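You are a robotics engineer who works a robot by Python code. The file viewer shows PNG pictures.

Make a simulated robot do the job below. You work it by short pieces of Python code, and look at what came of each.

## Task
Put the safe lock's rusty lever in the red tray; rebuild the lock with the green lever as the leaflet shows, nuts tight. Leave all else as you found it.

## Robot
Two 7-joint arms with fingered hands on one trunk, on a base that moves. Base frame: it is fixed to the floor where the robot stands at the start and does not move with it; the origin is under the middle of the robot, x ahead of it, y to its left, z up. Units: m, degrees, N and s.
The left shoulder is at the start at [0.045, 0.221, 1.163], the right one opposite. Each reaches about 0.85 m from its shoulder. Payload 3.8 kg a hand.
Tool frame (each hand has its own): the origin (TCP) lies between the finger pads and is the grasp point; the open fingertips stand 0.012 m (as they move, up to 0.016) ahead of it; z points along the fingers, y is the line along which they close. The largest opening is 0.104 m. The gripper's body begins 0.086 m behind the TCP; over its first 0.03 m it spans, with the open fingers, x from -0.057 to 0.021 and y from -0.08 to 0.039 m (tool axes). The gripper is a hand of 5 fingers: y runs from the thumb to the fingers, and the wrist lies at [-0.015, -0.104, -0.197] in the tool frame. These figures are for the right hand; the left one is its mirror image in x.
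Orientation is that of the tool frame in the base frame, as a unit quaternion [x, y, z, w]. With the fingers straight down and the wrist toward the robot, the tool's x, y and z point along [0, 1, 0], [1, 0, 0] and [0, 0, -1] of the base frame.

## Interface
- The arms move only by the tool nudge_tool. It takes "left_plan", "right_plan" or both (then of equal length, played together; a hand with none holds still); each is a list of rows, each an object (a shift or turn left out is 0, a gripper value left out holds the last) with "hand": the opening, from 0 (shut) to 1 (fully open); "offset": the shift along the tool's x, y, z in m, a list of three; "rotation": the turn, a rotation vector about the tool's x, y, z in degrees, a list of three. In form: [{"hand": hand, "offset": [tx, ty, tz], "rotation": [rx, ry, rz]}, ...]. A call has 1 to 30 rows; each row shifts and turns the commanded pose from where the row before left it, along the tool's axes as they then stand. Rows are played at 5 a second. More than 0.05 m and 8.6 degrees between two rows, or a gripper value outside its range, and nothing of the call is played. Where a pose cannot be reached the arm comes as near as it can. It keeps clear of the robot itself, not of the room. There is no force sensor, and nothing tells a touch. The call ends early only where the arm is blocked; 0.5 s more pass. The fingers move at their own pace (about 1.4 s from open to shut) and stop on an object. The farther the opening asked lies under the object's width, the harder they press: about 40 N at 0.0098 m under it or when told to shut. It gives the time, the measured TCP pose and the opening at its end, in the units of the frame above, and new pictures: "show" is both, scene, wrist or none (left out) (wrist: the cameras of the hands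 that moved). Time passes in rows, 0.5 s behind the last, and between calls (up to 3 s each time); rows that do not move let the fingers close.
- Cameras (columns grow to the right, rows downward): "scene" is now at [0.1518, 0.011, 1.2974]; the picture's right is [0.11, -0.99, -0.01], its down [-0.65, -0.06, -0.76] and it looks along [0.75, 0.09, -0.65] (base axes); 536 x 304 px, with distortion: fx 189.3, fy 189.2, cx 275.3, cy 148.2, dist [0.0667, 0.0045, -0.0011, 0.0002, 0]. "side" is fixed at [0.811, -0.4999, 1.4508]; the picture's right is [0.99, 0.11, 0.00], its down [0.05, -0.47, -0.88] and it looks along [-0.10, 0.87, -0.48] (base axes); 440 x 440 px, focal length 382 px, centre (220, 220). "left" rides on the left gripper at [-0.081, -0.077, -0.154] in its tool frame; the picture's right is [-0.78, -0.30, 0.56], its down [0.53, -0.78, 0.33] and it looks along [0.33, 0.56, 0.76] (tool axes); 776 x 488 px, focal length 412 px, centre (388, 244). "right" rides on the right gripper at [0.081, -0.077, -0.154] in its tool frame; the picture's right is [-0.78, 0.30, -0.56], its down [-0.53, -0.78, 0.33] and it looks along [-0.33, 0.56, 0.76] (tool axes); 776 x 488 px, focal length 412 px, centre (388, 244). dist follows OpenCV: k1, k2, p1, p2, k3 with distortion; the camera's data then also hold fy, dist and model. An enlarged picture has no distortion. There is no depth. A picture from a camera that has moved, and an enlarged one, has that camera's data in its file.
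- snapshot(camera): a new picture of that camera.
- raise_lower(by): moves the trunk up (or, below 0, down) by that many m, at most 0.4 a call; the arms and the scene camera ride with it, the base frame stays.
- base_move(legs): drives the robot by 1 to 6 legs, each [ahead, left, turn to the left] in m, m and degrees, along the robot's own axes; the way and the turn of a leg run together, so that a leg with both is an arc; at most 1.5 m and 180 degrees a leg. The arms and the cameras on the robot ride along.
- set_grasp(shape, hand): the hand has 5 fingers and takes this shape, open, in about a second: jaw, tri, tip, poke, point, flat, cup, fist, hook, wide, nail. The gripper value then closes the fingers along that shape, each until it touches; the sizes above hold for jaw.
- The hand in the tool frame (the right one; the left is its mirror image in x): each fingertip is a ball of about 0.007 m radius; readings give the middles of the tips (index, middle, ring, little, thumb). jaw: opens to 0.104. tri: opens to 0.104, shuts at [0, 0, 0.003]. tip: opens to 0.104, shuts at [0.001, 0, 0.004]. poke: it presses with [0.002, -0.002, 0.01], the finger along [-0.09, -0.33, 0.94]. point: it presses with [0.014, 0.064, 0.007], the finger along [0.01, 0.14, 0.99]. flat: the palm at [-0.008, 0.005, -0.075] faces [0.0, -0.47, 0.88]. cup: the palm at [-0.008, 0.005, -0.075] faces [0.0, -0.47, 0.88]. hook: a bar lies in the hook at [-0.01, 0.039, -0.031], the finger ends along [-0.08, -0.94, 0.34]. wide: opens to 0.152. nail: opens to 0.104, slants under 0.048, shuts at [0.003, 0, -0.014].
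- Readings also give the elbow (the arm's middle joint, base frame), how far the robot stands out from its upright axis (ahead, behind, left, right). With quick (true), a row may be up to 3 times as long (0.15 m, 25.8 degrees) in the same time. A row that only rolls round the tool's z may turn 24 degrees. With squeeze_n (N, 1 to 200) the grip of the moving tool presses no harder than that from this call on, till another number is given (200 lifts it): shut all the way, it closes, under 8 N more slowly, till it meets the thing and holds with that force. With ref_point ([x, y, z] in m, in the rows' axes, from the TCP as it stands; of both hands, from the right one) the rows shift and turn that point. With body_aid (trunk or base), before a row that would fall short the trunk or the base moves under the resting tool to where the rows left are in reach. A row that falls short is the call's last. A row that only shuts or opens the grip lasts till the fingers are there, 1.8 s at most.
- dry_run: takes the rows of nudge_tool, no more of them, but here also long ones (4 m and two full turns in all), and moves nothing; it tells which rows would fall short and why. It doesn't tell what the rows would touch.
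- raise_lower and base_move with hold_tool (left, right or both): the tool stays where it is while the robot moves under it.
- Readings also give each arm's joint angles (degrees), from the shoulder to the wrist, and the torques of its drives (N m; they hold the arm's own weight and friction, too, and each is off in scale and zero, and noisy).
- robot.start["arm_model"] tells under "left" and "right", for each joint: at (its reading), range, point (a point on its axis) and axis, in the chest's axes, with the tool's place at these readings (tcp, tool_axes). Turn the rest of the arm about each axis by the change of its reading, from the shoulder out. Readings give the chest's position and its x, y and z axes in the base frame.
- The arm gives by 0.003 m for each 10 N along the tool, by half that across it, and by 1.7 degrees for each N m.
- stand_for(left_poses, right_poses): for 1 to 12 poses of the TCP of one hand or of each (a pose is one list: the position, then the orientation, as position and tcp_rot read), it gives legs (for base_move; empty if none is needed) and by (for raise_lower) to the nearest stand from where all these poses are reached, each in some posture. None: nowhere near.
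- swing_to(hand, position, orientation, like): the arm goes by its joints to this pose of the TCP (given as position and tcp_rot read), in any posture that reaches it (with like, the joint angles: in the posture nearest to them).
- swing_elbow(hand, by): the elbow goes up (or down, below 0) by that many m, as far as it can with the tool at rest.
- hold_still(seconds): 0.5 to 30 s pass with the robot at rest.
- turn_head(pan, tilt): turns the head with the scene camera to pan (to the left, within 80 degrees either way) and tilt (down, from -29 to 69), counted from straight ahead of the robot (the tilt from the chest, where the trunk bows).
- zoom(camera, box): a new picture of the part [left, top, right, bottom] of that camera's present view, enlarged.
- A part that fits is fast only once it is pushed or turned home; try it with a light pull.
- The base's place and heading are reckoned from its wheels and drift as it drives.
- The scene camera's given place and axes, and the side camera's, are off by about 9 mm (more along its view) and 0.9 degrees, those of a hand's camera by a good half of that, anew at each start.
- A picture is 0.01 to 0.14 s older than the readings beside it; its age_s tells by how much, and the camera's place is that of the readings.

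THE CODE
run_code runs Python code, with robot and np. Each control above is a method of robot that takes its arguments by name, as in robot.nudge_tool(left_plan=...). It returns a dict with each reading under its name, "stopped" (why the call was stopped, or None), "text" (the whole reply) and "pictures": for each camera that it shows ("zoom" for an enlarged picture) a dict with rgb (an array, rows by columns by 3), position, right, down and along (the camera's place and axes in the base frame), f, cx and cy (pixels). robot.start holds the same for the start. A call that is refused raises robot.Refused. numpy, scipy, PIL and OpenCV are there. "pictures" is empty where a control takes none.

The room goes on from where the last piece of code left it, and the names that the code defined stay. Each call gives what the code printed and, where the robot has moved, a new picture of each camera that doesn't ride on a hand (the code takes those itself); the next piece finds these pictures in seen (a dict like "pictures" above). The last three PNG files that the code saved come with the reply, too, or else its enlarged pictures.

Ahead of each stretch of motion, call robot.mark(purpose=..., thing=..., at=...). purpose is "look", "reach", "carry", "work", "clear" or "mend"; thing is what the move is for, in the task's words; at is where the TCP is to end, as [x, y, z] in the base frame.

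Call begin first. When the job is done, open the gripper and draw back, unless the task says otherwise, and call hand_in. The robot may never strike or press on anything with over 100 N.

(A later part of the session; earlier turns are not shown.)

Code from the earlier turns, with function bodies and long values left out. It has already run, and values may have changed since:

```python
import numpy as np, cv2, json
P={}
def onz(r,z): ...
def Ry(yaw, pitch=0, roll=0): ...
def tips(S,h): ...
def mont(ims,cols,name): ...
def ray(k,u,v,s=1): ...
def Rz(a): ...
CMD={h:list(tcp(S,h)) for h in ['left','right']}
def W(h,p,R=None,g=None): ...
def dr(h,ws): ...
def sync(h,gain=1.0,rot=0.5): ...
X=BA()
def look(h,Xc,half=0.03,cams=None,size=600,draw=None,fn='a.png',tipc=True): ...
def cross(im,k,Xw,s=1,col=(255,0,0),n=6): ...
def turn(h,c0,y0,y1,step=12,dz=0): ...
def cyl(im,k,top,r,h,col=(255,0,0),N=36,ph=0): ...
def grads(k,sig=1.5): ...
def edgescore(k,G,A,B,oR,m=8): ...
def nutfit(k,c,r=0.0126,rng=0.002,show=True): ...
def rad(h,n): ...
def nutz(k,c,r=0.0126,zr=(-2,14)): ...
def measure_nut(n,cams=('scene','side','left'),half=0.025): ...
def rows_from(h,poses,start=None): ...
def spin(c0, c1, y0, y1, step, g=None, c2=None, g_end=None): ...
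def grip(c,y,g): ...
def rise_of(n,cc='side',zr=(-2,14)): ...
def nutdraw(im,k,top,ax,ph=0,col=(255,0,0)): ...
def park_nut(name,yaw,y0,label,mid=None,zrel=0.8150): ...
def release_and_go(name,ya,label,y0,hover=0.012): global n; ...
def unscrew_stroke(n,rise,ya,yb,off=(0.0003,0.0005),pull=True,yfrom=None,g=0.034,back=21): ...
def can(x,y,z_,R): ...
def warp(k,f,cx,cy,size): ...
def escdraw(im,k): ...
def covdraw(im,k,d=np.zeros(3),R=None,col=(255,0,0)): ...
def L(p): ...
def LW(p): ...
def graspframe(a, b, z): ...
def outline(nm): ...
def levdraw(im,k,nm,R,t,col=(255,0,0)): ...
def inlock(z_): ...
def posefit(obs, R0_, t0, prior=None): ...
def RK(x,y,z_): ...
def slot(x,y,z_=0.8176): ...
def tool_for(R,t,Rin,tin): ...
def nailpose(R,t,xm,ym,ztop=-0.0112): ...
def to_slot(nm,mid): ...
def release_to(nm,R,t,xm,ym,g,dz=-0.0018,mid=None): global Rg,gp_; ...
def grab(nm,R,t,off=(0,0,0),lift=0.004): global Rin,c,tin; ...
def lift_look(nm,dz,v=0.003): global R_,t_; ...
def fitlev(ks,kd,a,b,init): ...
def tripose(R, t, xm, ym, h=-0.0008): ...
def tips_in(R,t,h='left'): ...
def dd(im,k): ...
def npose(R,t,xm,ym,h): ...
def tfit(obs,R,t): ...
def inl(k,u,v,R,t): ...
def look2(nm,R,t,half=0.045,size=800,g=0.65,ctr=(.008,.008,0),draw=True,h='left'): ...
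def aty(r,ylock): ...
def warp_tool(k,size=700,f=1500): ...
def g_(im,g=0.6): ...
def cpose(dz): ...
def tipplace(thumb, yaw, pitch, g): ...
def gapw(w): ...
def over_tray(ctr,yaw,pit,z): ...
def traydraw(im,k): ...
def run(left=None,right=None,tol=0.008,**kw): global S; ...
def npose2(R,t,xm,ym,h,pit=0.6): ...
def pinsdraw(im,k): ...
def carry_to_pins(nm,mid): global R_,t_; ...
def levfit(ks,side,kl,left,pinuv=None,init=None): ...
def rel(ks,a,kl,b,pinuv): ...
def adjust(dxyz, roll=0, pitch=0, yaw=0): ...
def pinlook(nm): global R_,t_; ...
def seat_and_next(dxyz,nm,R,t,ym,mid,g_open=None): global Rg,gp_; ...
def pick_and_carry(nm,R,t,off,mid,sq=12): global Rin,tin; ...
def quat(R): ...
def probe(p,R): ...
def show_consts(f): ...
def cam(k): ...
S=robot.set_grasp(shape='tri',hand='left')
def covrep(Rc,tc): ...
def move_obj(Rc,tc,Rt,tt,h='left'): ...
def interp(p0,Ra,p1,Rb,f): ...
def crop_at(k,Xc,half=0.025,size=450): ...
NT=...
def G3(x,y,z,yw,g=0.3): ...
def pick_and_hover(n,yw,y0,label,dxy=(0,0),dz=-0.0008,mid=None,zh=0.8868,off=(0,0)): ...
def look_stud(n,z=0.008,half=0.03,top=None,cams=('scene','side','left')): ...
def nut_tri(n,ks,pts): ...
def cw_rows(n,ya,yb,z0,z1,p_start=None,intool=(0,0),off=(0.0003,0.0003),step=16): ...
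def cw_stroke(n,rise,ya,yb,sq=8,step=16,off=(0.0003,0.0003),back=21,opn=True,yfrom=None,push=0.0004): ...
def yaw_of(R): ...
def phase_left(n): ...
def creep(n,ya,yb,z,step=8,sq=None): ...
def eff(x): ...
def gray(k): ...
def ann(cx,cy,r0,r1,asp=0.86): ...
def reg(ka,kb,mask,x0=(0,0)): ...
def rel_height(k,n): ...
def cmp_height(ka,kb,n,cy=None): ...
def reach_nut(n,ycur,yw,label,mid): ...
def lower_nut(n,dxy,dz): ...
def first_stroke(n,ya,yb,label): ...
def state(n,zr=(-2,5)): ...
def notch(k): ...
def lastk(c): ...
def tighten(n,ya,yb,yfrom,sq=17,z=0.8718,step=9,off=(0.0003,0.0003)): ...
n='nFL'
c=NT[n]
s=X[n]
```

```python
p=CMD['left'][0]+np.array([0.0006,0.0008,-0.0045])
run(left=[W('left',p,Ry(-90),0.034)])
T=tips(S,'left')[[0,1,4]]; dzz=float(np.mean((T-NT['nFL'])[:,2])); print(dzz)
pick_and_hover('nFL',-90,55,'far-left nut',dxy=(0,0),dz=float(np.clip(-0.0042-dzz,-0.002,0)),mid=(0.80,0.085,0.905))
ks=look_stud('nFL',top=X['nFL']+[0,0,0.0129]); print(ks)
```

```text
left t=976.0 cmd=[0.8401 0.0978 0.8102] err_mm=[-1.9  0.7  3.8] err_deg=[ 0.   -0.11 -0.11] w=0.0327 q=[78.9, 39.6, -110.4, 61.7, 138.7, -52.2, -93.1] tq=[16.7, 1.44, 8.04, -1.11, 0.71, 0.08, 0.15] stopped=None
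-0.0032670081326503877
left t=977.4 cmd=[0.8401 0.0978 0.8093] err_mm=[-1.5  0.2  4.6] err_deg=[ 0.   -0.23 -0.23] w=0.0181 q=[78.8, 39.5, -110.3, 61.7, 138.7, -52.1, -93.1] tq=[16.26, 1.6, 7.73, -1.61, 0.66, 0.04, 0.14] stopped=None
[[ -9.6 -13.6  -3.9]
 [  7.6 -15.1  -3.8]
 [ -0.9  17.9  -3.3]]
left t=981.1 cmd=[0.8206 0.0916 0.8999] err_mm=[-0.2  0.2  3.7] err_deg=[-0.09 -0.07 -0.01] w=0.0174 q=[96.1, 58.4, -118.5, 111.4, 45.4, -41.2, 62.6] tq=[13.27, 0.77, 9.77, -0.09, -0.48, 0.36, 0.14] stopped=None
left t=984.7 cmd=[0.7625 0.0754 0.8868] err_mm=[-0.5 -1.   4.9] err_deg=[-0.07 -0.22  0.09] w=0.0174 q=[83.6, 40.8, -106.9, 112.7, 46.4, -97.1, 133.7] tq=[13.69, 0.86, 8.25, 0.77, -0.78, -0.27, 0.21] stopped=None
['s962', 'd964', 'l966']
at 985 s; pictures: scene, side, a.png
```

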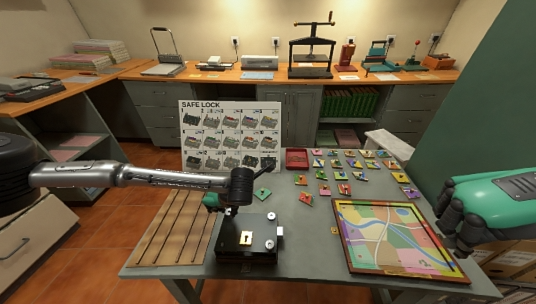

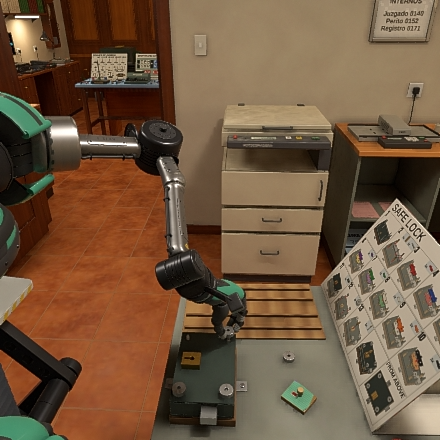

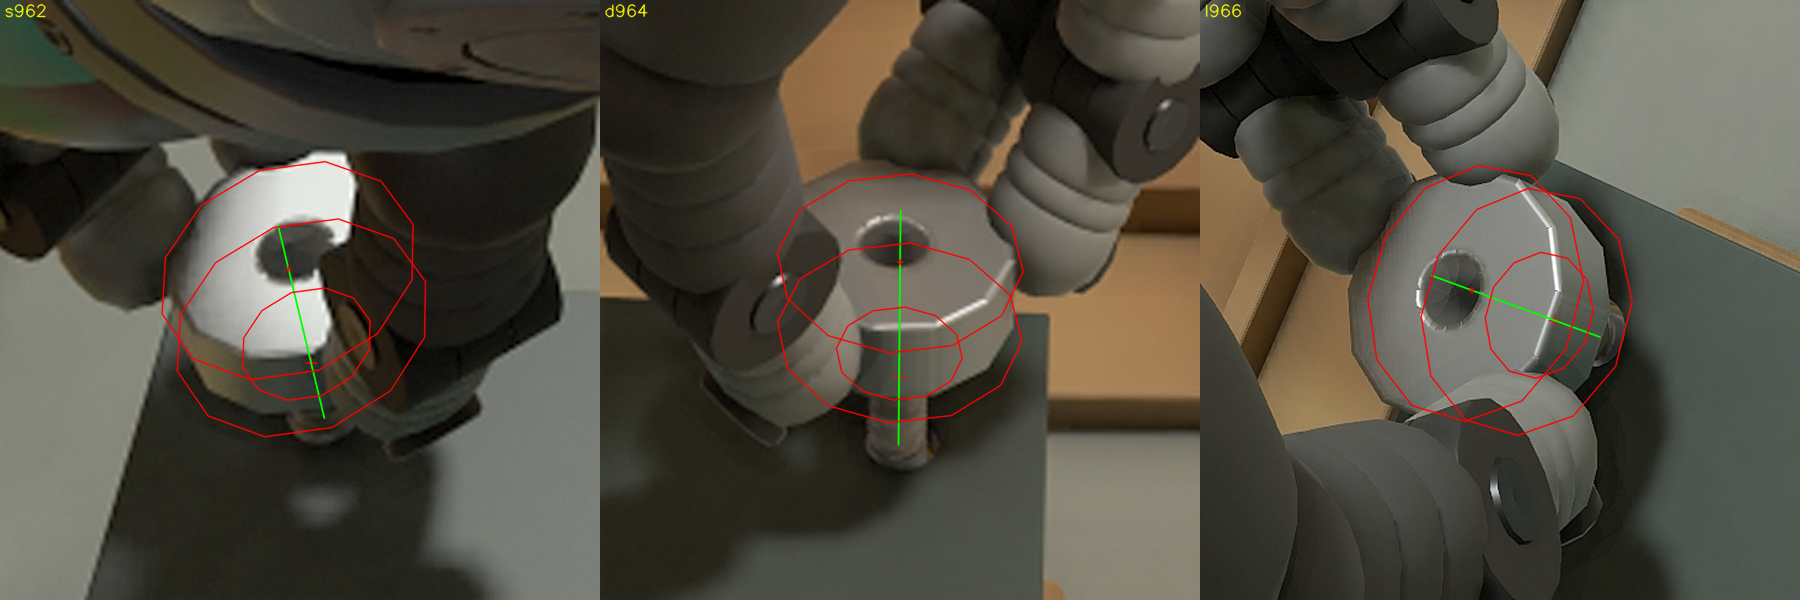

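```python
q=nut_tri('nFL',ks,[(292,251),(293,241),(250,291)])
CMD['left'][0]=CMD['left'][0]+np.array([-0.0007,-0.0003,0.004])
# check where the stud foot appears, as reference
for k,uv in zip(ks[:2],[(325,417),(299,447)]): print(k,np.round((onz(ray(k,*uv),0.8613)-X['nFL'])*1000,1))
```

```text
all [-0.6 -1.1 16.9] [0.15 0.18 0.32]
scene+side [-0.6 -1.2 16.8] [0. 0.]
in tool [ 0.1 -0.1  0.9]
s962 [  0.1  -0.1 -12.6]
d964 [  0.1  -0.4 -12.6]
at 985 s; pictures: none, as the robot has not moved
```

```python
p=CMD['left'][0].copy(); R=CMD['left'][1].copy(); p1=p+[0.0006,0.0008,0]
run(left=[W('left',p1+[0,0,-z],R,0.0) for z in (0.001,0.003,0.005,0.007,0.009,0.011,0.0128,0.0138)])
ks=look_stud('nFL',z=0.003,top=X['nFL']+[0,0,0.003])
```

```text
left t=989.0 cmd=[0.7624 0.0759 0.877 ] err_mm=[-0.1  0.3 -0.1] err_deg=[ 0.04 -0.25  0.09] w=0.0165 q=[82.1, 40.4, -107.5, 111.2, 45.0, -95.9, 133.9] tq=[13.39, 0.85, 8.19, 1.2, -0.66, -0.15, 0.21] stopped=None
at 990 s; pictures: scene, side, a.png
```

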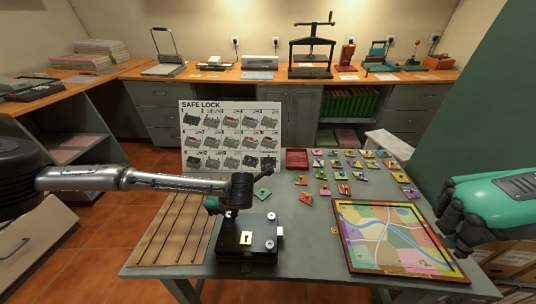

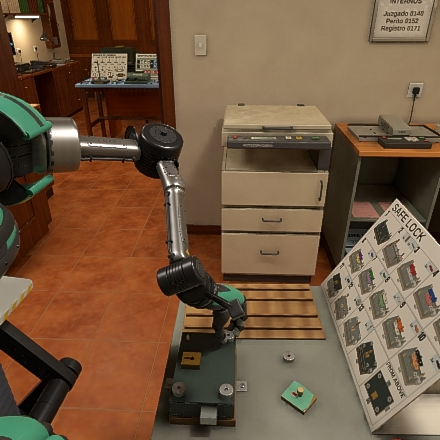

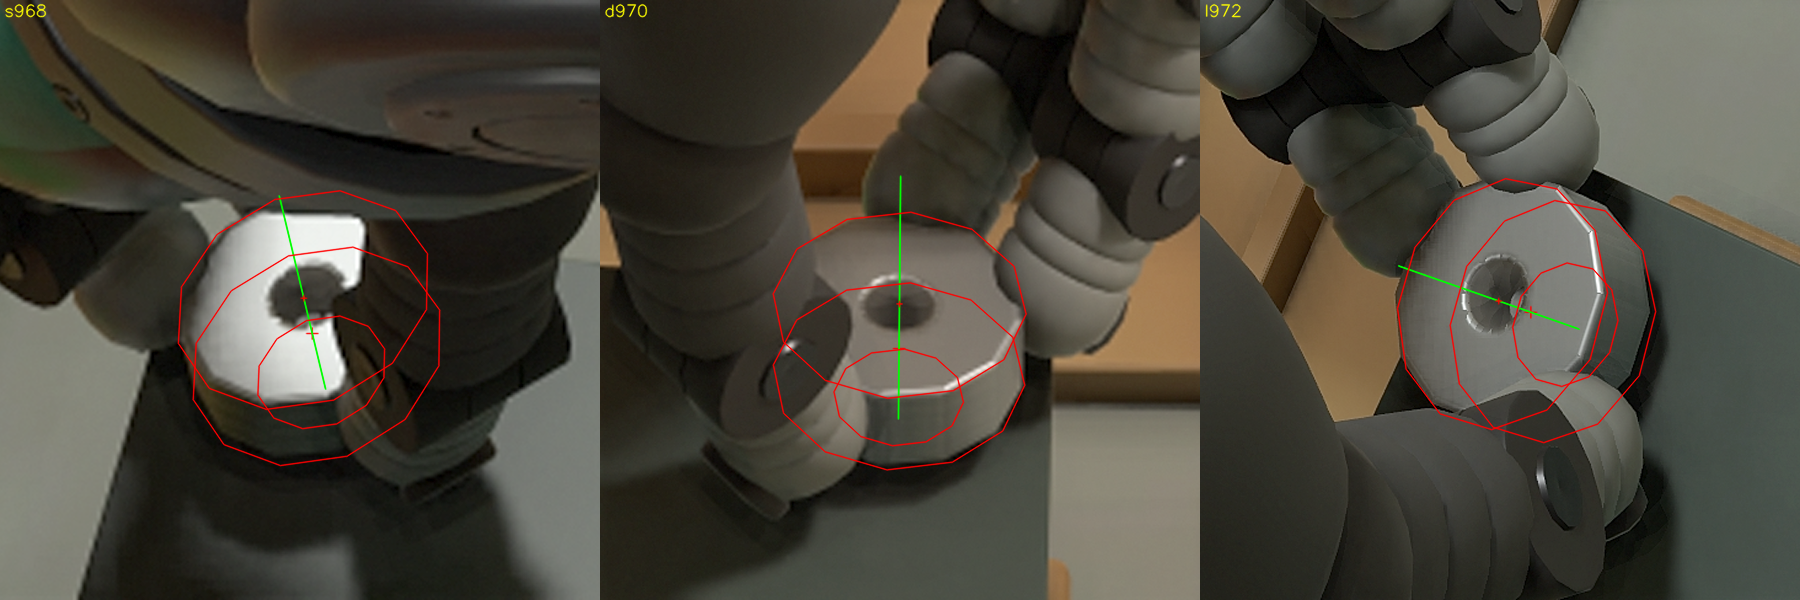

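```python
def first_stroke(n,ya,yb,label,intool=(0,0),dz=0.001):
    robot.mark(purpose='work',thing=label,at=[float(X[n][0]),float(X[n][1]),0.874])
    z=CMD['left'][0][2]
    rows=cw_rows(n,ya,yb,z-dz,z-dz-0.0009,p_start=CMD['left'][0].copy(),intool=intool)
    run(left=rows+[(rows[-1][0],rows[-1][1],0.034/0.104)],squeeze_n=8)
    return state(n)
_=first_stroke('nFL',55,-205,'far-left nut')
```

```text
left t=994.8 cmd=[0.7628 0.0757 0.8751] err_mm=[-1.  -0.2 -1.9] err_deg=[-0.17 -0.38  0.09] w=0.0335 q=[89.4, 23.6, -115.5, 71.0, 109.1, -97.9, -160.3] tq=[17.09, 0.48, 7.22, -1.63, 0.25, -0.51, 0.18] stopped=None
side [ 2.15  9.2  -0.1   0.04] 0.31 eff 2.2
left [ 2.09  9.4  -0.43 -0.59] 0.47
at 997 s; pictures: scene, side, a.png
```

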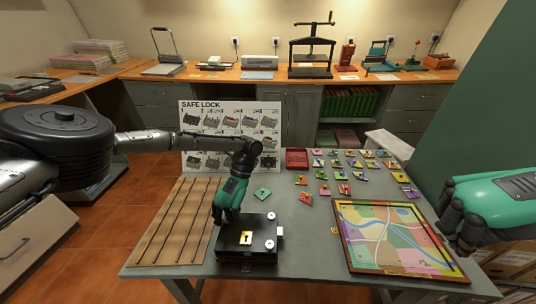

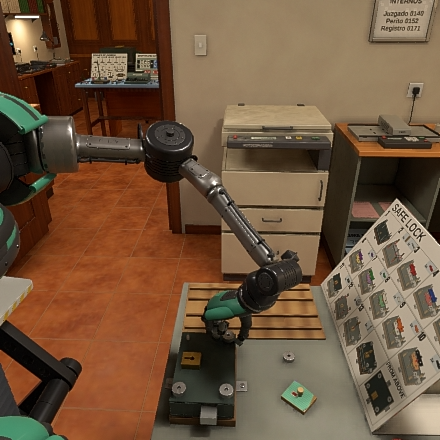

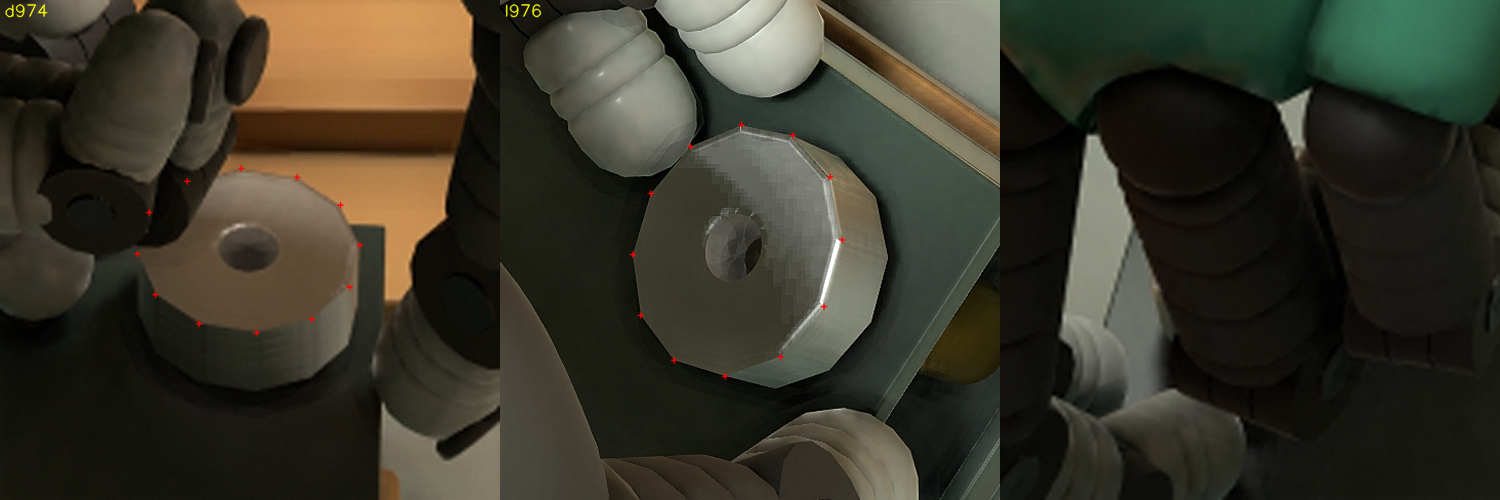

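```python
cw_stroke('nFL',2.4,55,-205); r=rise_of(X['nFL'],zr=(-2,5)); print(r[:2],eff(r[0]))
assert 1.1<eff(r[0])<1.9
cw_stroke('nFL',1.7,55,-205); r=rise_of(X['nFL'],zr=(-2,5)); print(r[:2],eff(r[0]))
assert 0.4<eff(r[0])<1.2
cw_stroke('nFL',1.0,55,-205,sq=10); _=state('nFL')
```

```text
left t=1003.5 cmd=[0.7628 0.0757 0.876 ] err_mm=[-0.3  0.2 -1.9] err_deg=[-0.14 -0.07 -0.02] w=0.0189 q=[70.1, 41.7, -94.9, 110.7, 37.3, -100.6, 127.9] tq=[13.3, 1.24, 8.24, 1.44, -0.81, -0.32, 0.21] stopped=None
radii [18.3 19.3 16. ] z rel top [-6.6 -6.1 -5.1]
left t=1008.7 cmd=[0.7628 0.0757 0.8749] err_mm=[ 0.5 -0.3 -0.1] err_deg=[ 0.09 -0.35  0.09] w=0.0331 q=[87.6, 24.2, -112.6, 70.8, 106.6, -99.5, -159.6] tq=[16.99, 0.76, 7.38, -1.37, 0.24, -0.49, 0.18] stopped=None
(array([ 1.4837, 16.1624, -0.0968,  0.007 ]), np.float64(0.3098386263444601)) 1.4919070756127477
left t=1014.0 cmd=[0.7628 0.0757 0.8753] err_mm=[ 0.3 -0.6 -0.6] err_deg=[-0.18 -0.18 -0.28] w=0.0185 q=[65.9, 42.1, -90.1, 110.9, 34.6, -102.3, 125.3] tq=[13.08, 1.39, 8.23, 2.19, -0.88, -0.36, 0.23] stopped=None
radii [18.  16.7 17.6] z rel top [-4.8 -4.3 -4.2]
left t=1019.2 cmd=[0.7628 0.0757 0.8742] err_mm=[ 1.2 -0.2  0.9] err_deg=[ 0.06 -0.1   0.25] w=0.034 q=[86.9, 24.1, -111.8, 70.1, 106.2, -100.1, -160.0] tq=[16.96, 0.91, 7.35, -1.32, 0.23, -0.49, 0.18] stopped=None
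(array([ 0.7082,  4.875 , -0.0783,  0.0531]), np.float64(0.3083500421051068)) 0.7704018156886148
left t=1024.6 cmd=[0.7628 0.0757 0.8746] err_mm=[-0.7  0.9 -0.2] err_deg=[-0.25 -0.04 -0.02] w=0.0184 q=[64.5, 42.2, -88.6, 111.0, 33.8, -102.9, 124.6] tq=[13.05, 1.03, 8.39, 2.58, -0.77, -0.18, 0.22] stopped=None
radii [17.7 17.8 17.2] z rel top [-3.9 -4.3 -3.2]
left t=1029.8 cmd=[0.7628 0.0757 0.8735] err_mm=[ 0.8 -0.7  0.4] err_deg=[-0.29 -0.18  0.09] w=0.0331 q=[86.4, 24.6, -110.6, 70.6, 105.3, -100.4, -159.7] tq=[17.08, 1.04, 7.42, -1.15, 0.24, -0.48, 0.19] stopped=None
side [-0.05 20.84 -0.11  0.09] 0.33 eff 0.06
left [ 0.15 21.12 -0.41  0.15] 0.49
at 1032 s; pictures: scene, side, a.png
```

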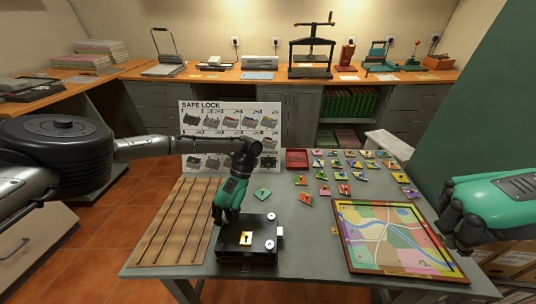

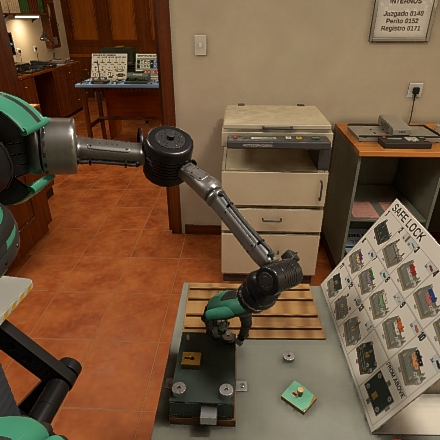

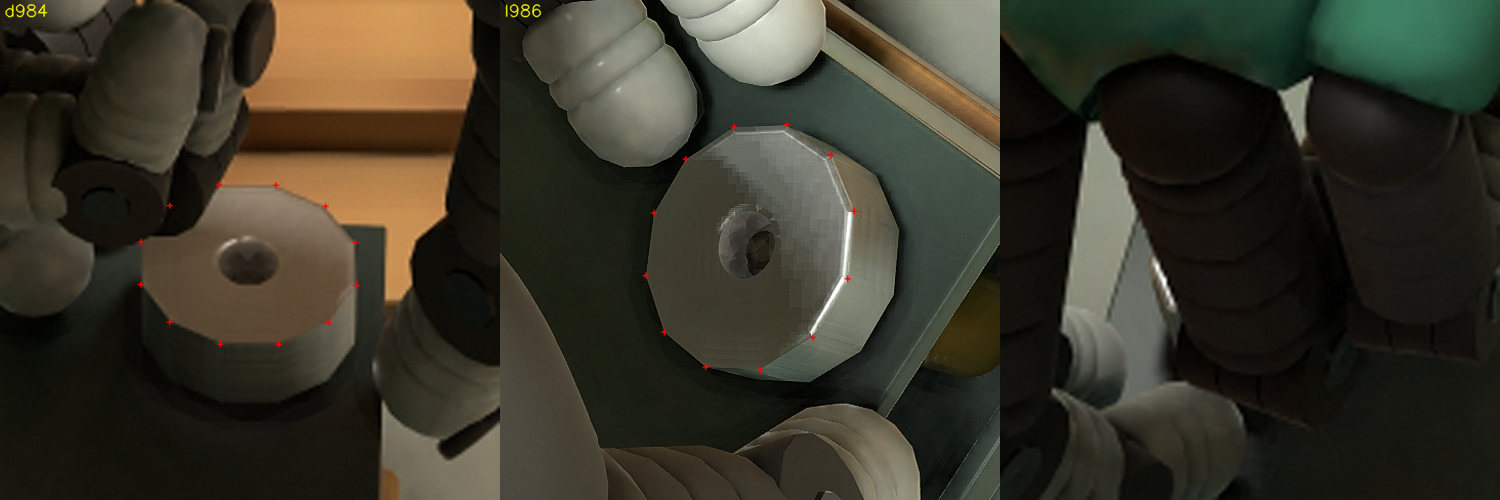

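```python
def tighten2(n,ya,ym,yb,yfrom,sq=17,z=0.8728,off=(0.0003,0.0003)):
    c=np.array([X[n][0]+off[0],X[n][1]+off[1],z])
    rows=spin(None,CMD['left'][0].copy(),yfrom,ya,21,g=0.034,c2=c,g_end=0.031)
    run(left=rows+grip(c,ya,0.0),squeeze_n=sq); rad('left',X[n])
    run(left=cw_rows(n,ya,ym,z,z-0.0004,step=12,off=off)); rad('left',X[n])
    ra=rise_of(X[n],zr=(-2,2)); rb=phase_left(n); print('mid',np.round(ra[0],2),np.round(rb[0],2))
    rows=cw_rows(n,ym,yb,z-0.0004,z-0.0004,step=8,off=off)
    run(left=rows+[(rows[-1][0],rows[-1][1],0.034/0.104)])
    r1,r2=state(n,zr=(-2,2)); mont([ra[2],rb[2],r1[2],r2[2]],4,'a.png')
tighten2('nFL',-18,-187,-205,-205)
```

```text
left t=1037.8 cmd=[0.7628 0.0757 0.8728] err_mm=[ 0.8 -1.   0.1] err_deg=[-0.25 -0.04  0.02] w=0.0155 q=[73.1, 65.0, -99.8, 120.0, 34.4, -46.4, 60.0] tq=[12.61, 2.56, 10.23, 1.18, -0.89, 0.54, 0.17] stopped=None
radii [16.7 18.  15.9] z rel top [-5.  -3.8 -4.1]
left t=1041.6 cmd=[0.7628 0.0757 0.8724] err_mm=[0.4 1.9 1.3] err_deg=[-0.09 -0.08  0.19] w=0.0147 q=[82.1, 27.6, -103.8, 67.4, 108.5, -100.0, -147.5] tq=[16.95, -0.61, 8.05, -0.13, 0.74, -0.19, -0.08] stopped=None
radii [16.6 15.2 16.7] z rel top [-4.3 -4.  -3.3]
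mid [-0.19  7.89 -0.15 -0.  ] [-0.55 11.   -0.62  0.23]
left t=1045.3 cmd=[0.7628 0.0757 0.8724] err_mm=[ 1.2 -0.6  2.1] err_deg=[0.   0.   0.09] w=0.0348 q=[83.2, 25.0, -105.7, 69.8, 101.5, -103.2, -159.3] tq=[16.78, 1.01, 7.59, -0.8, 0.25, -0.48, 0.18] stopped=None
side [-0.23 28.13 -0.1   0.07] 0.32 eff -0.14
left [-0.51 29.07 -0.41  0.12] 0.5
at 1047 s; pictures: scene, side, a.png
```

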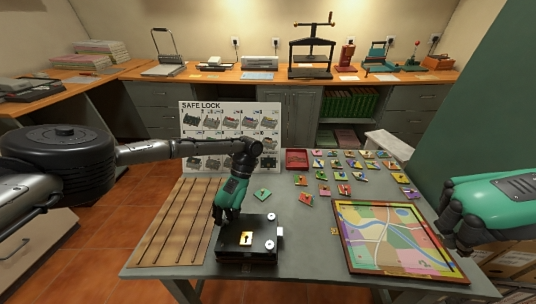

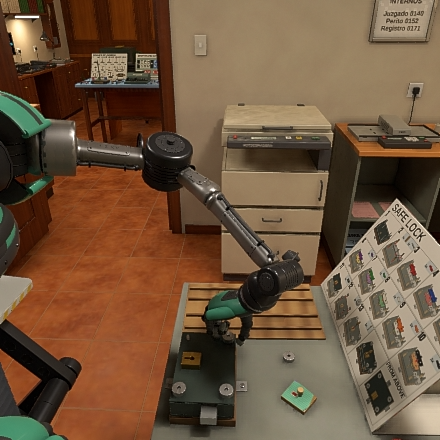

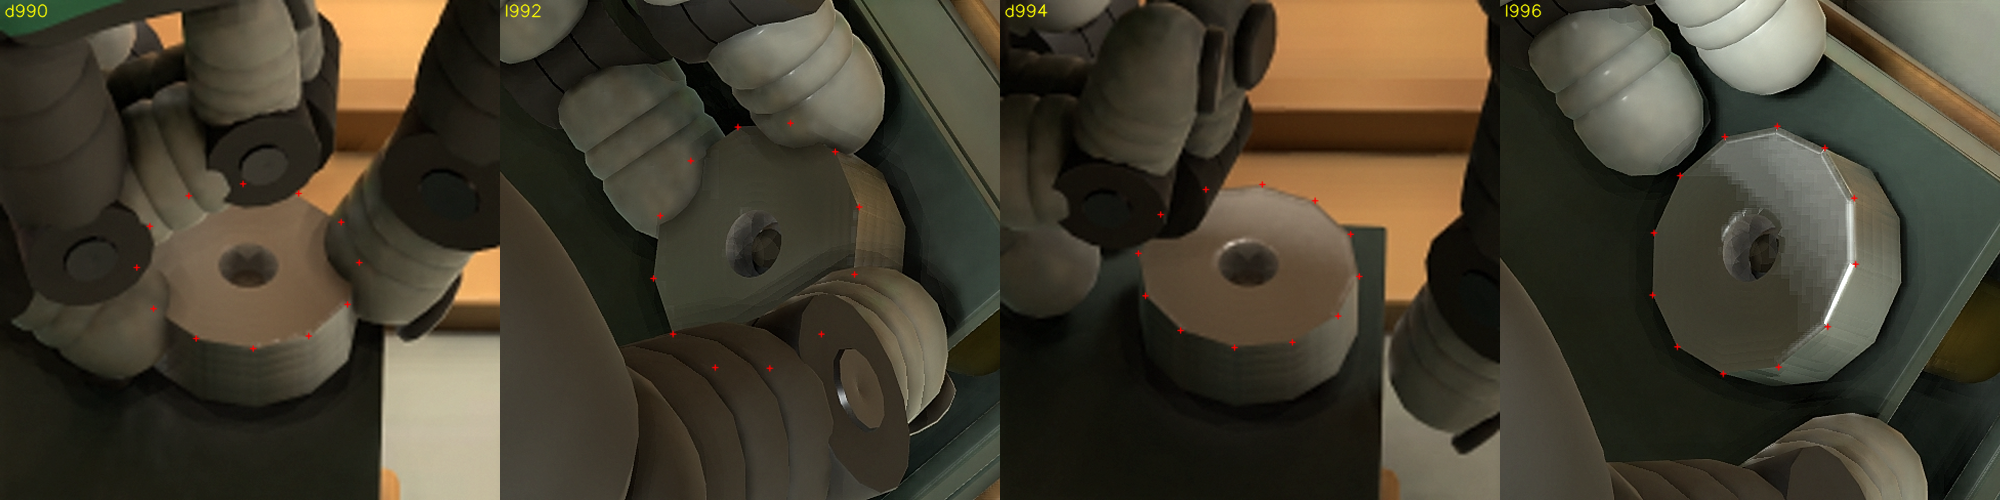

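```python
n='nNL'; c=NT[n]; s=X[n]; ya,yb,yw=45,-235,-90
r=robot.dry_run(left_plan=rows_from('left',[G3(0.763,0.076,0.90,-195),G3(0.83,0.085,0.905,-147),G3(c[0],c[1],0.885,-105),G3(c[0],c[1],0.8139,yw),G3(c[0],c[1],0.895,yw+40),G3(s[0],s[1],0.90,ya),G3(s[0],s[1],0.877,ya),G3(s[0],s[1],0.877,-40),G3(s[0],s[1],0.877,-130),G3(s[0],s[1],0.877,yb),G3(s[0],s[1],0.877,-130),G3(s[0],s[1],0.877,-40),G3(s[0],s[1],0.877,ya)]))
print(r['text'].split('\n')[0])
assert 'every row is in reach' in r['text']
reach_nut('nNL',-205,-90,'near-left nut',(0.83,0.085,0.905))
look('left',NT['nNL'],half=0.035,cams=('scene','side','left'),size=600)
```

```text
every row is in reach
left t=1054.9 cmd=[0.891  0.0923 0.8147] err_mm=[ 1.  -0.1  2.8] err_deg=[ 0.   -0.23  0.34] w=0.0348 q=[70.2, 26.7, -90.0, 36.7, 126.2, -65.5, -95.3] tq=[17.75, 1.54, 6.38, 0.07, 0.84, -0.03, 0.15] stopped=None
[[ -7.  -23.9  -0.8]
 [ 10.  -24.5  -1. ]
 [  0.9  26.5   1. ]] [24.9 26.5 26.5]
at 1056 s; pictures: scene, side, a.png
```

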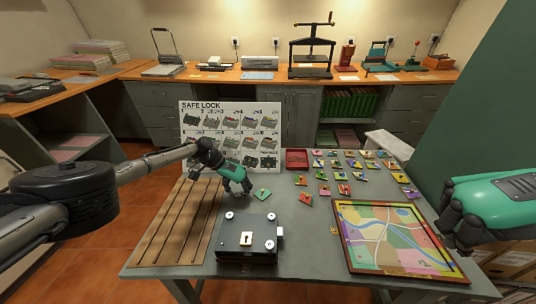

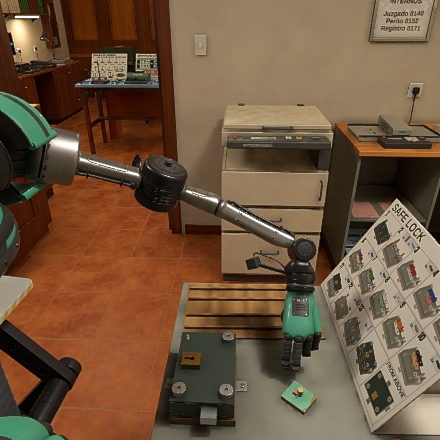

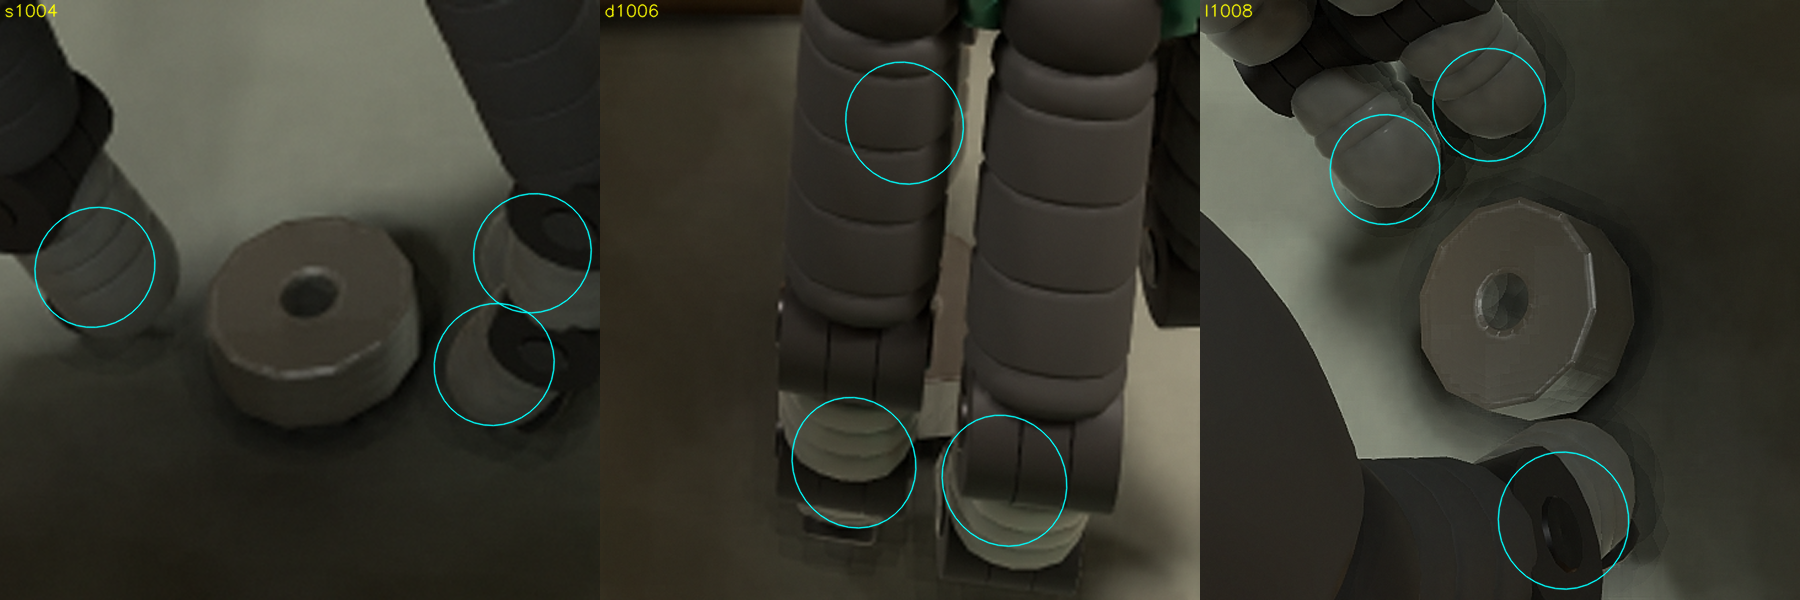

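```python
p=CMD['left'][0]+np.array([-0.0005,0.0008,-0.0027])
run(left=[W('left',p,Ry(-90),0.034)])
T=tips(S,'left')[[0,1,4]]; dzz=float(np.mean((T-NT['nNL'])[:,2])); print(dzz)
pick_and_hover('nNL',-90,45,'near-left nut',dxy=(0,0),dz=float(np.clip(-0.004-dzz,-0.0012,0)),mid=(0.78,0.083,0.910),zh=0.8875)
ks=look_stud('nNL',top=X['nNL']+[0,0,0.0136]); print(ks)
```

```text
left t=1059.0 cmd=[0.8905 0.0931 0.812 ] err_mm=[ 0.1 -1.   2.1] err_deg=[ 0.   -0.11  0.34] w=0.0343 q=[69.9, 26.6, -89.9, 36.5, 126.2, -65.5, -95.6] tq=[18.67, 2.16, 5.89, -0.09, 0.73, 0.02, 0.19] stopped=None
-0.003599877934553889
left t=1060.6 cmd=[0.8905 0.0931 0.8116] err_mm=[ 1.2 -2.5  2.9] err_deg=[ 0.   -0.11  0.34] w=0.0186 q=[69.9, 26.1, -89.8, 35.7, 126.2, -65.7, -95.8] tq=[18.12, 2.14, 5.76, -0.32, 0.65, 0.0, 0.18] stopped=None
[[ -8.  -14.5  -2.8]
 [  9.6 -17.   -3.5]
 [  0.8  19.6  -2.5]]
left t=1067.0 cmd=[0.6787 0.0699 0.8875] err_mm=[ 1.6 -2.2  0.2] err_deg=[-0.03 -0.36 -0.03] w=0.0166 q=[82.5, 46.8, -112.5, 130.8, 37.8, -99.5, 136.4] tq=[12.08, 1.39, 7.39, 1.99, -0.61, -0.31, 0.14] stopped=None
['s1010', 'd1012', 'l1014']
at 1068 s; pictures: scene, side, a.png
```

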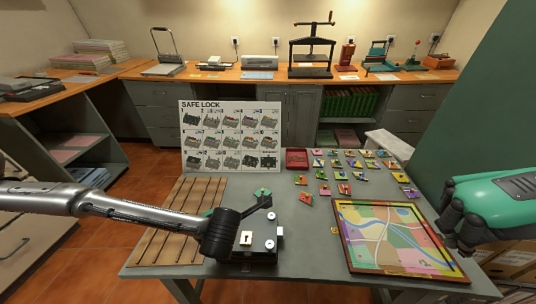

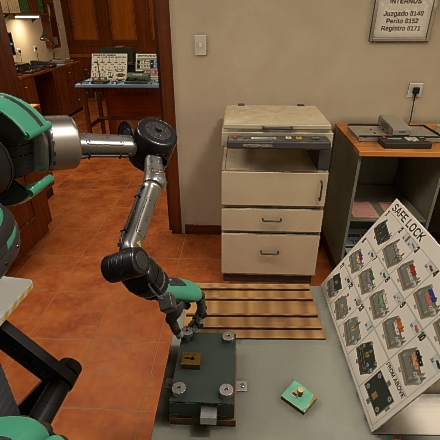

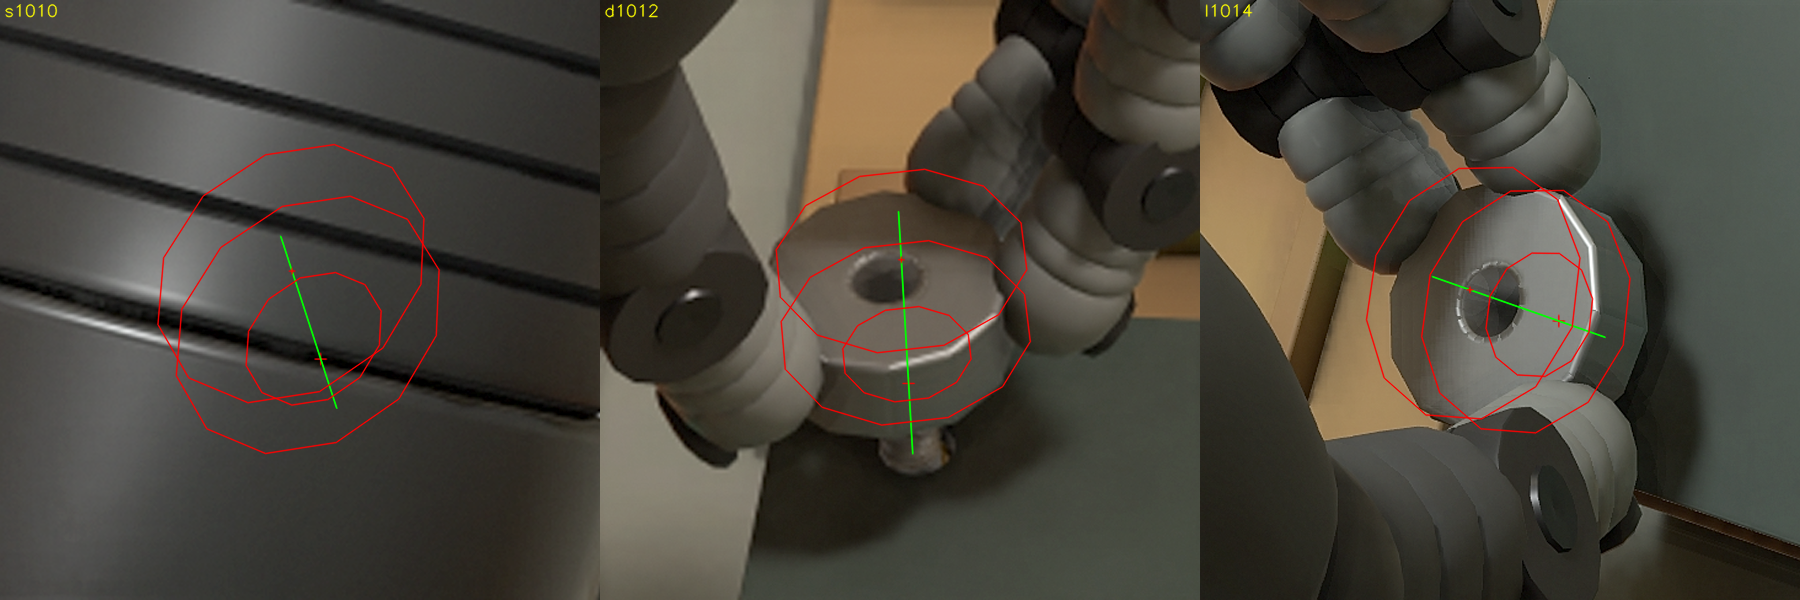

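```python
p=CMD['left'][0].copy(); R=CMD['left'][1].copy(); p1=p+[0.0014,0.0014,0]
run(left=[W('left',p1+[0,0,-z],R,0.0) for z in (0.0002,0.0012,0.003,0.005,0.007,0.0085,0.0093)])
ks=look_stud('nNL',z=0.003,top=X['nNL']+[0,0,0.003],cams=('side','left'))
```

```text
left t=1070.2 cmd=[0.6801 0.0713 0.8782] err_mm=[-0.  -0.6  0.1] err_deg=[-0.03 -0.36 -0.03] w=0.0169 q=[81.6, 46.7, -113.1, 129.7, 36.6, -98.5, 136.5] tq=[11.3, 0.77, 7.31, 1.86, -0.75, -0.24, 0.24] stopped=None
at 1071 s; pictures: scene, side, a.png
```

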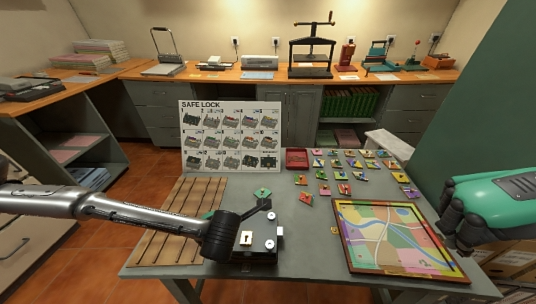

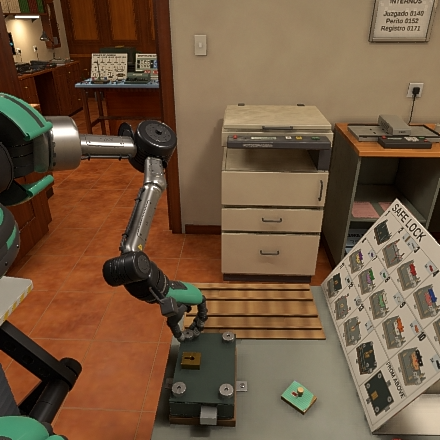

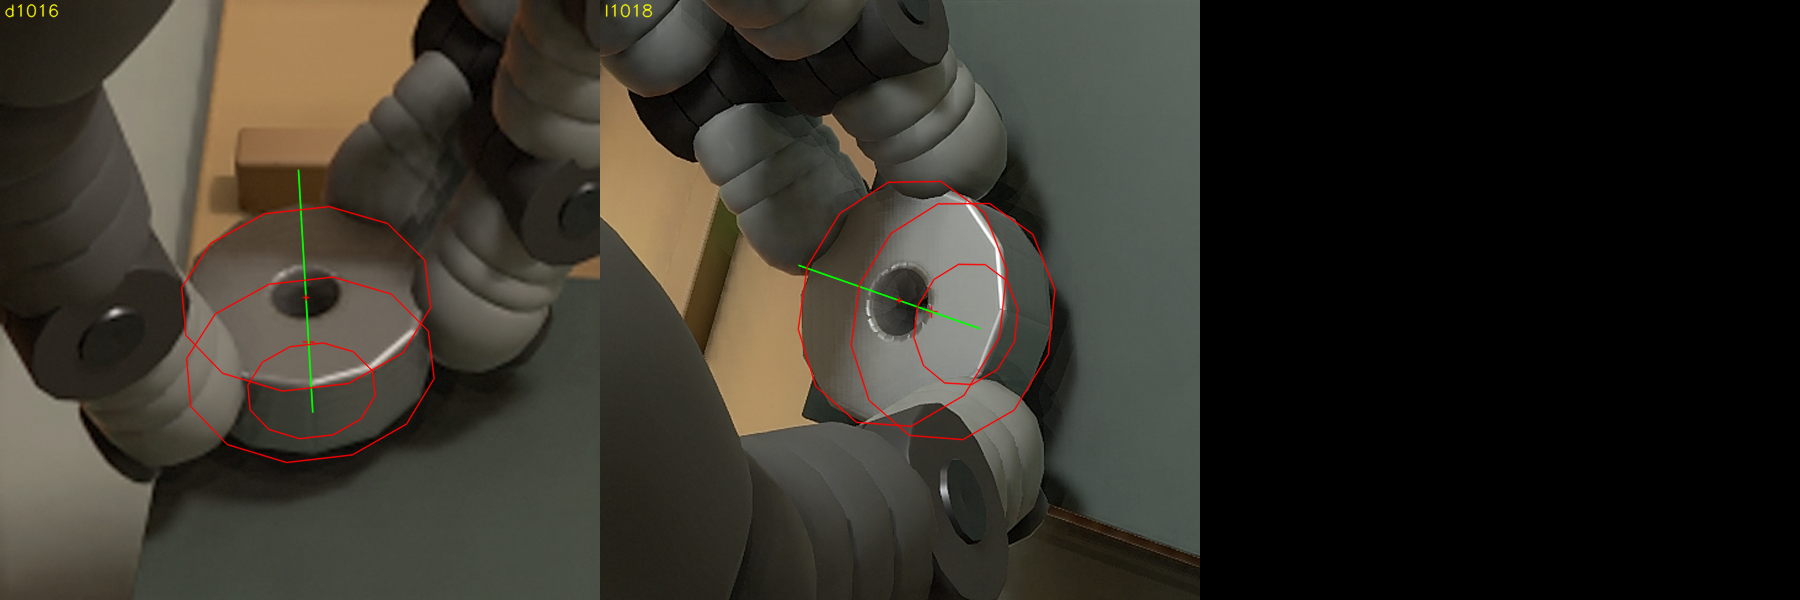

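```python
_=first_stroke('nNL',45,-235,'near-left nut',dz=0.0016,intool=(-0.0005,-0.0005))
```

```text
left t=1076.0 cmd=[0.6783 0.0703 0.8757] err_mm=[-0.1 -0.9  1. ] err_deg=[ 0.03 -0.11  0.17] w=0.0351 q=[93.8, 29.0, -120.3, 101.3, 95.6, -95.9, -163.6] tq=[14.59, 0.55, 7.47, -0.44, 0.19, -0.51, 0.17] stopped=None
side [ 2.26  9.04 -0.03  0.01] 0.3 eff 2.27
left [ 2.4   8.65 -0.3   0.32] 0.48
at 1078 s; pictures: scene, side, a.png
```

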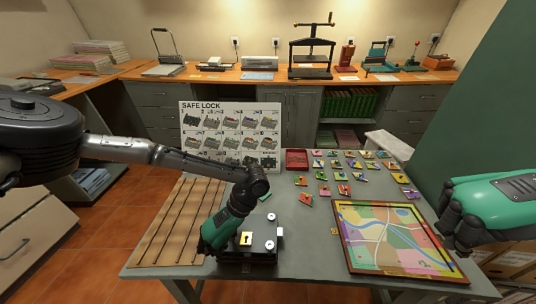

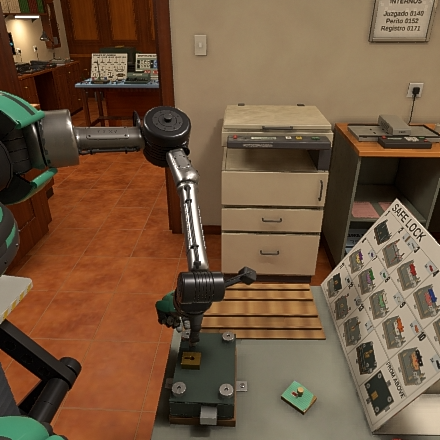

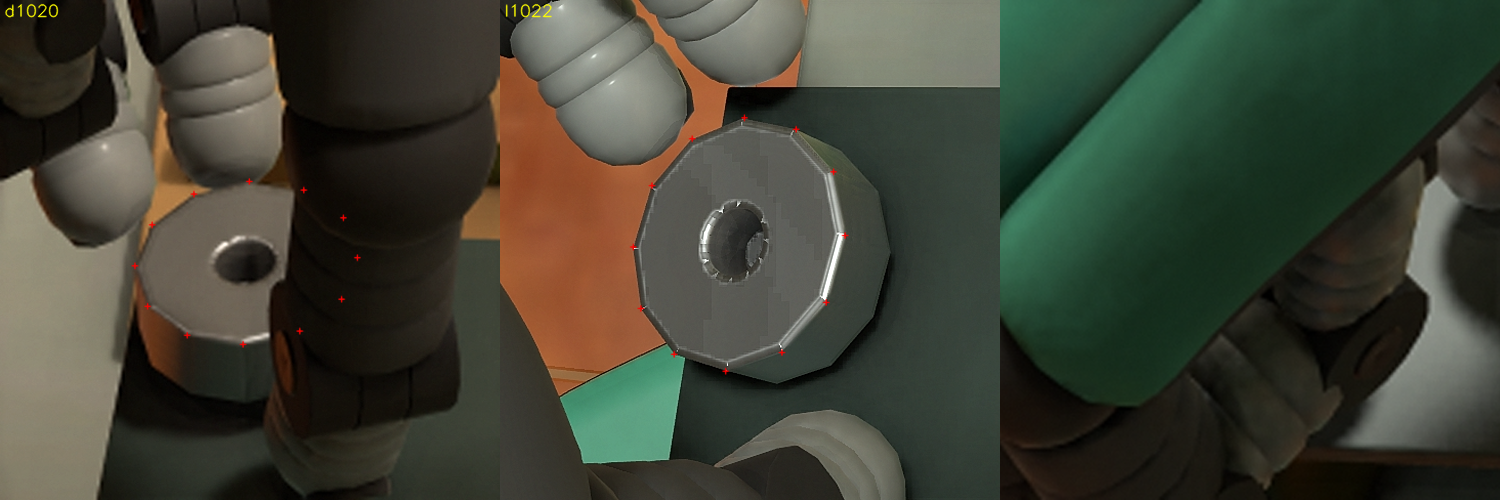

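```python
cw_stroke('nNL',2.0,45,-235); r=rise_of(X['nNL'],zr=(-2,5)); print(r[:2],eff(r[0]))
assert 1.1<eff(r[0])<1.9
cw_stroke('nNL',1.2,45,-235); r=rise_of(X['nNL'],zr=(-2,5)); print(r[:2],eff(r[0]))
assert 0.3<eff(r[0])<1.2
cw_stroke('nNL',0.4,45,-235,sq=11); _=state('nNL')
```

```text
left t=1084.5 cmd=[0.679  0.0702 0.8756] err_mm=[-0.6 -0.4  0.8] err_deg=[ 0.21 -0.09  0.08] w=0.0185 q=[53.6, 49.3, -86.1, 129.1, 22.8, -107.1, 121.8] tq=[9.87, 2.01, 6.72, 3.59, -0.67, -0.31, 0.19] stopped=None
radii [17.2 17.9 17.9] z rel top [-2.8 -2.9 -3.5]
left t=1090.0 cmd=[0.679  0.0702 0.8744] err_mm=[-0.  -0.9  1.1] err_deg=[-0.04 -0.25  0.02] w=0.0349 q=[87.6, 31.6, -113.0, 101.1, 90.6, -101.1, -163.4] tq=[14.61, 0.78, 7.76, 0.05, 0.18, -0.51, 0.18] stopped=None
(array([ 1.4795, 12.9694, -0.0339,  0.0151]), np.float64(0.30844382344270427)) 1.4971035391704717
left t=1095.2 cmd=[0.679  0.0702 0.8748] err_mm=[-0.2 -0.4  0.8] err_deg=[ 0.    0.   -0.13] w=0.0167 q=[48.6, 49.1, -81.1, 129.2, 20.3, -108.0, 118.9] tq=[9.53, 2.1, 6.52, 4.01, -0.72, -0.08, 0.2] stopped=None
radii [16.5 17.7 16.7] z rel top [-2.5 -3.8 -2.1]
left t=1100.7 cmd=[0.679  0.0702 0.8736] err_mm=[-0.  -0.7  1.9] err_deg=[-0.07 -0.14  0.02] w=0.0333 q=[84.8, 32.8, -109.3, 101.5, 88.4, -103.8, -163.4] tq=[14.37, 0.72, 7.92, 0.38, 0.18, -0.5, 0.18] stopped=None
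(array([ 0.7107, 11.0578, -0.1106, -0.0096]), np.float64(0.3055995981507948)) 0.6993737170570188
left t=1105.9 cmd=[0.679  0.0702 0.874 ] err_mm=[ 0.7 -0.7  1.7] err_deg=[ 0.02 -0.26  0.08] w=0.0157 q=[42.7, 48.1, -75.3, 129.2, 16.7, -109.2, 115.4] tq=[9.49, 2.57, 6.65, 3.75, -0.94, -0.26, 0.2] stopped=None
radii [17.3 18.7 16.2] z rel top [-1.9 -2.6 -1.7]
left t=1111.5 cmd=[0.679  0.0702 0.8732] err_mm=[-0.4 -1.3  1.7] err_deg=[-0.26 -0.32 -0.09] w=0.0318 q=[86.0, 32.6, -110.8, 101.6, 89.1, -102.6, -163.4] tq=[14.41, 0.77, 7.86, 0.19, 0.19, -0.48, 0.17] stopped=None
side [-0.03  6.52 -0.03  0.01] 0.31 eff -0.01
left [0.33 7.13 0.04 0.26] 0.48
at 1113 s; pictures: scene, side, a.png
```

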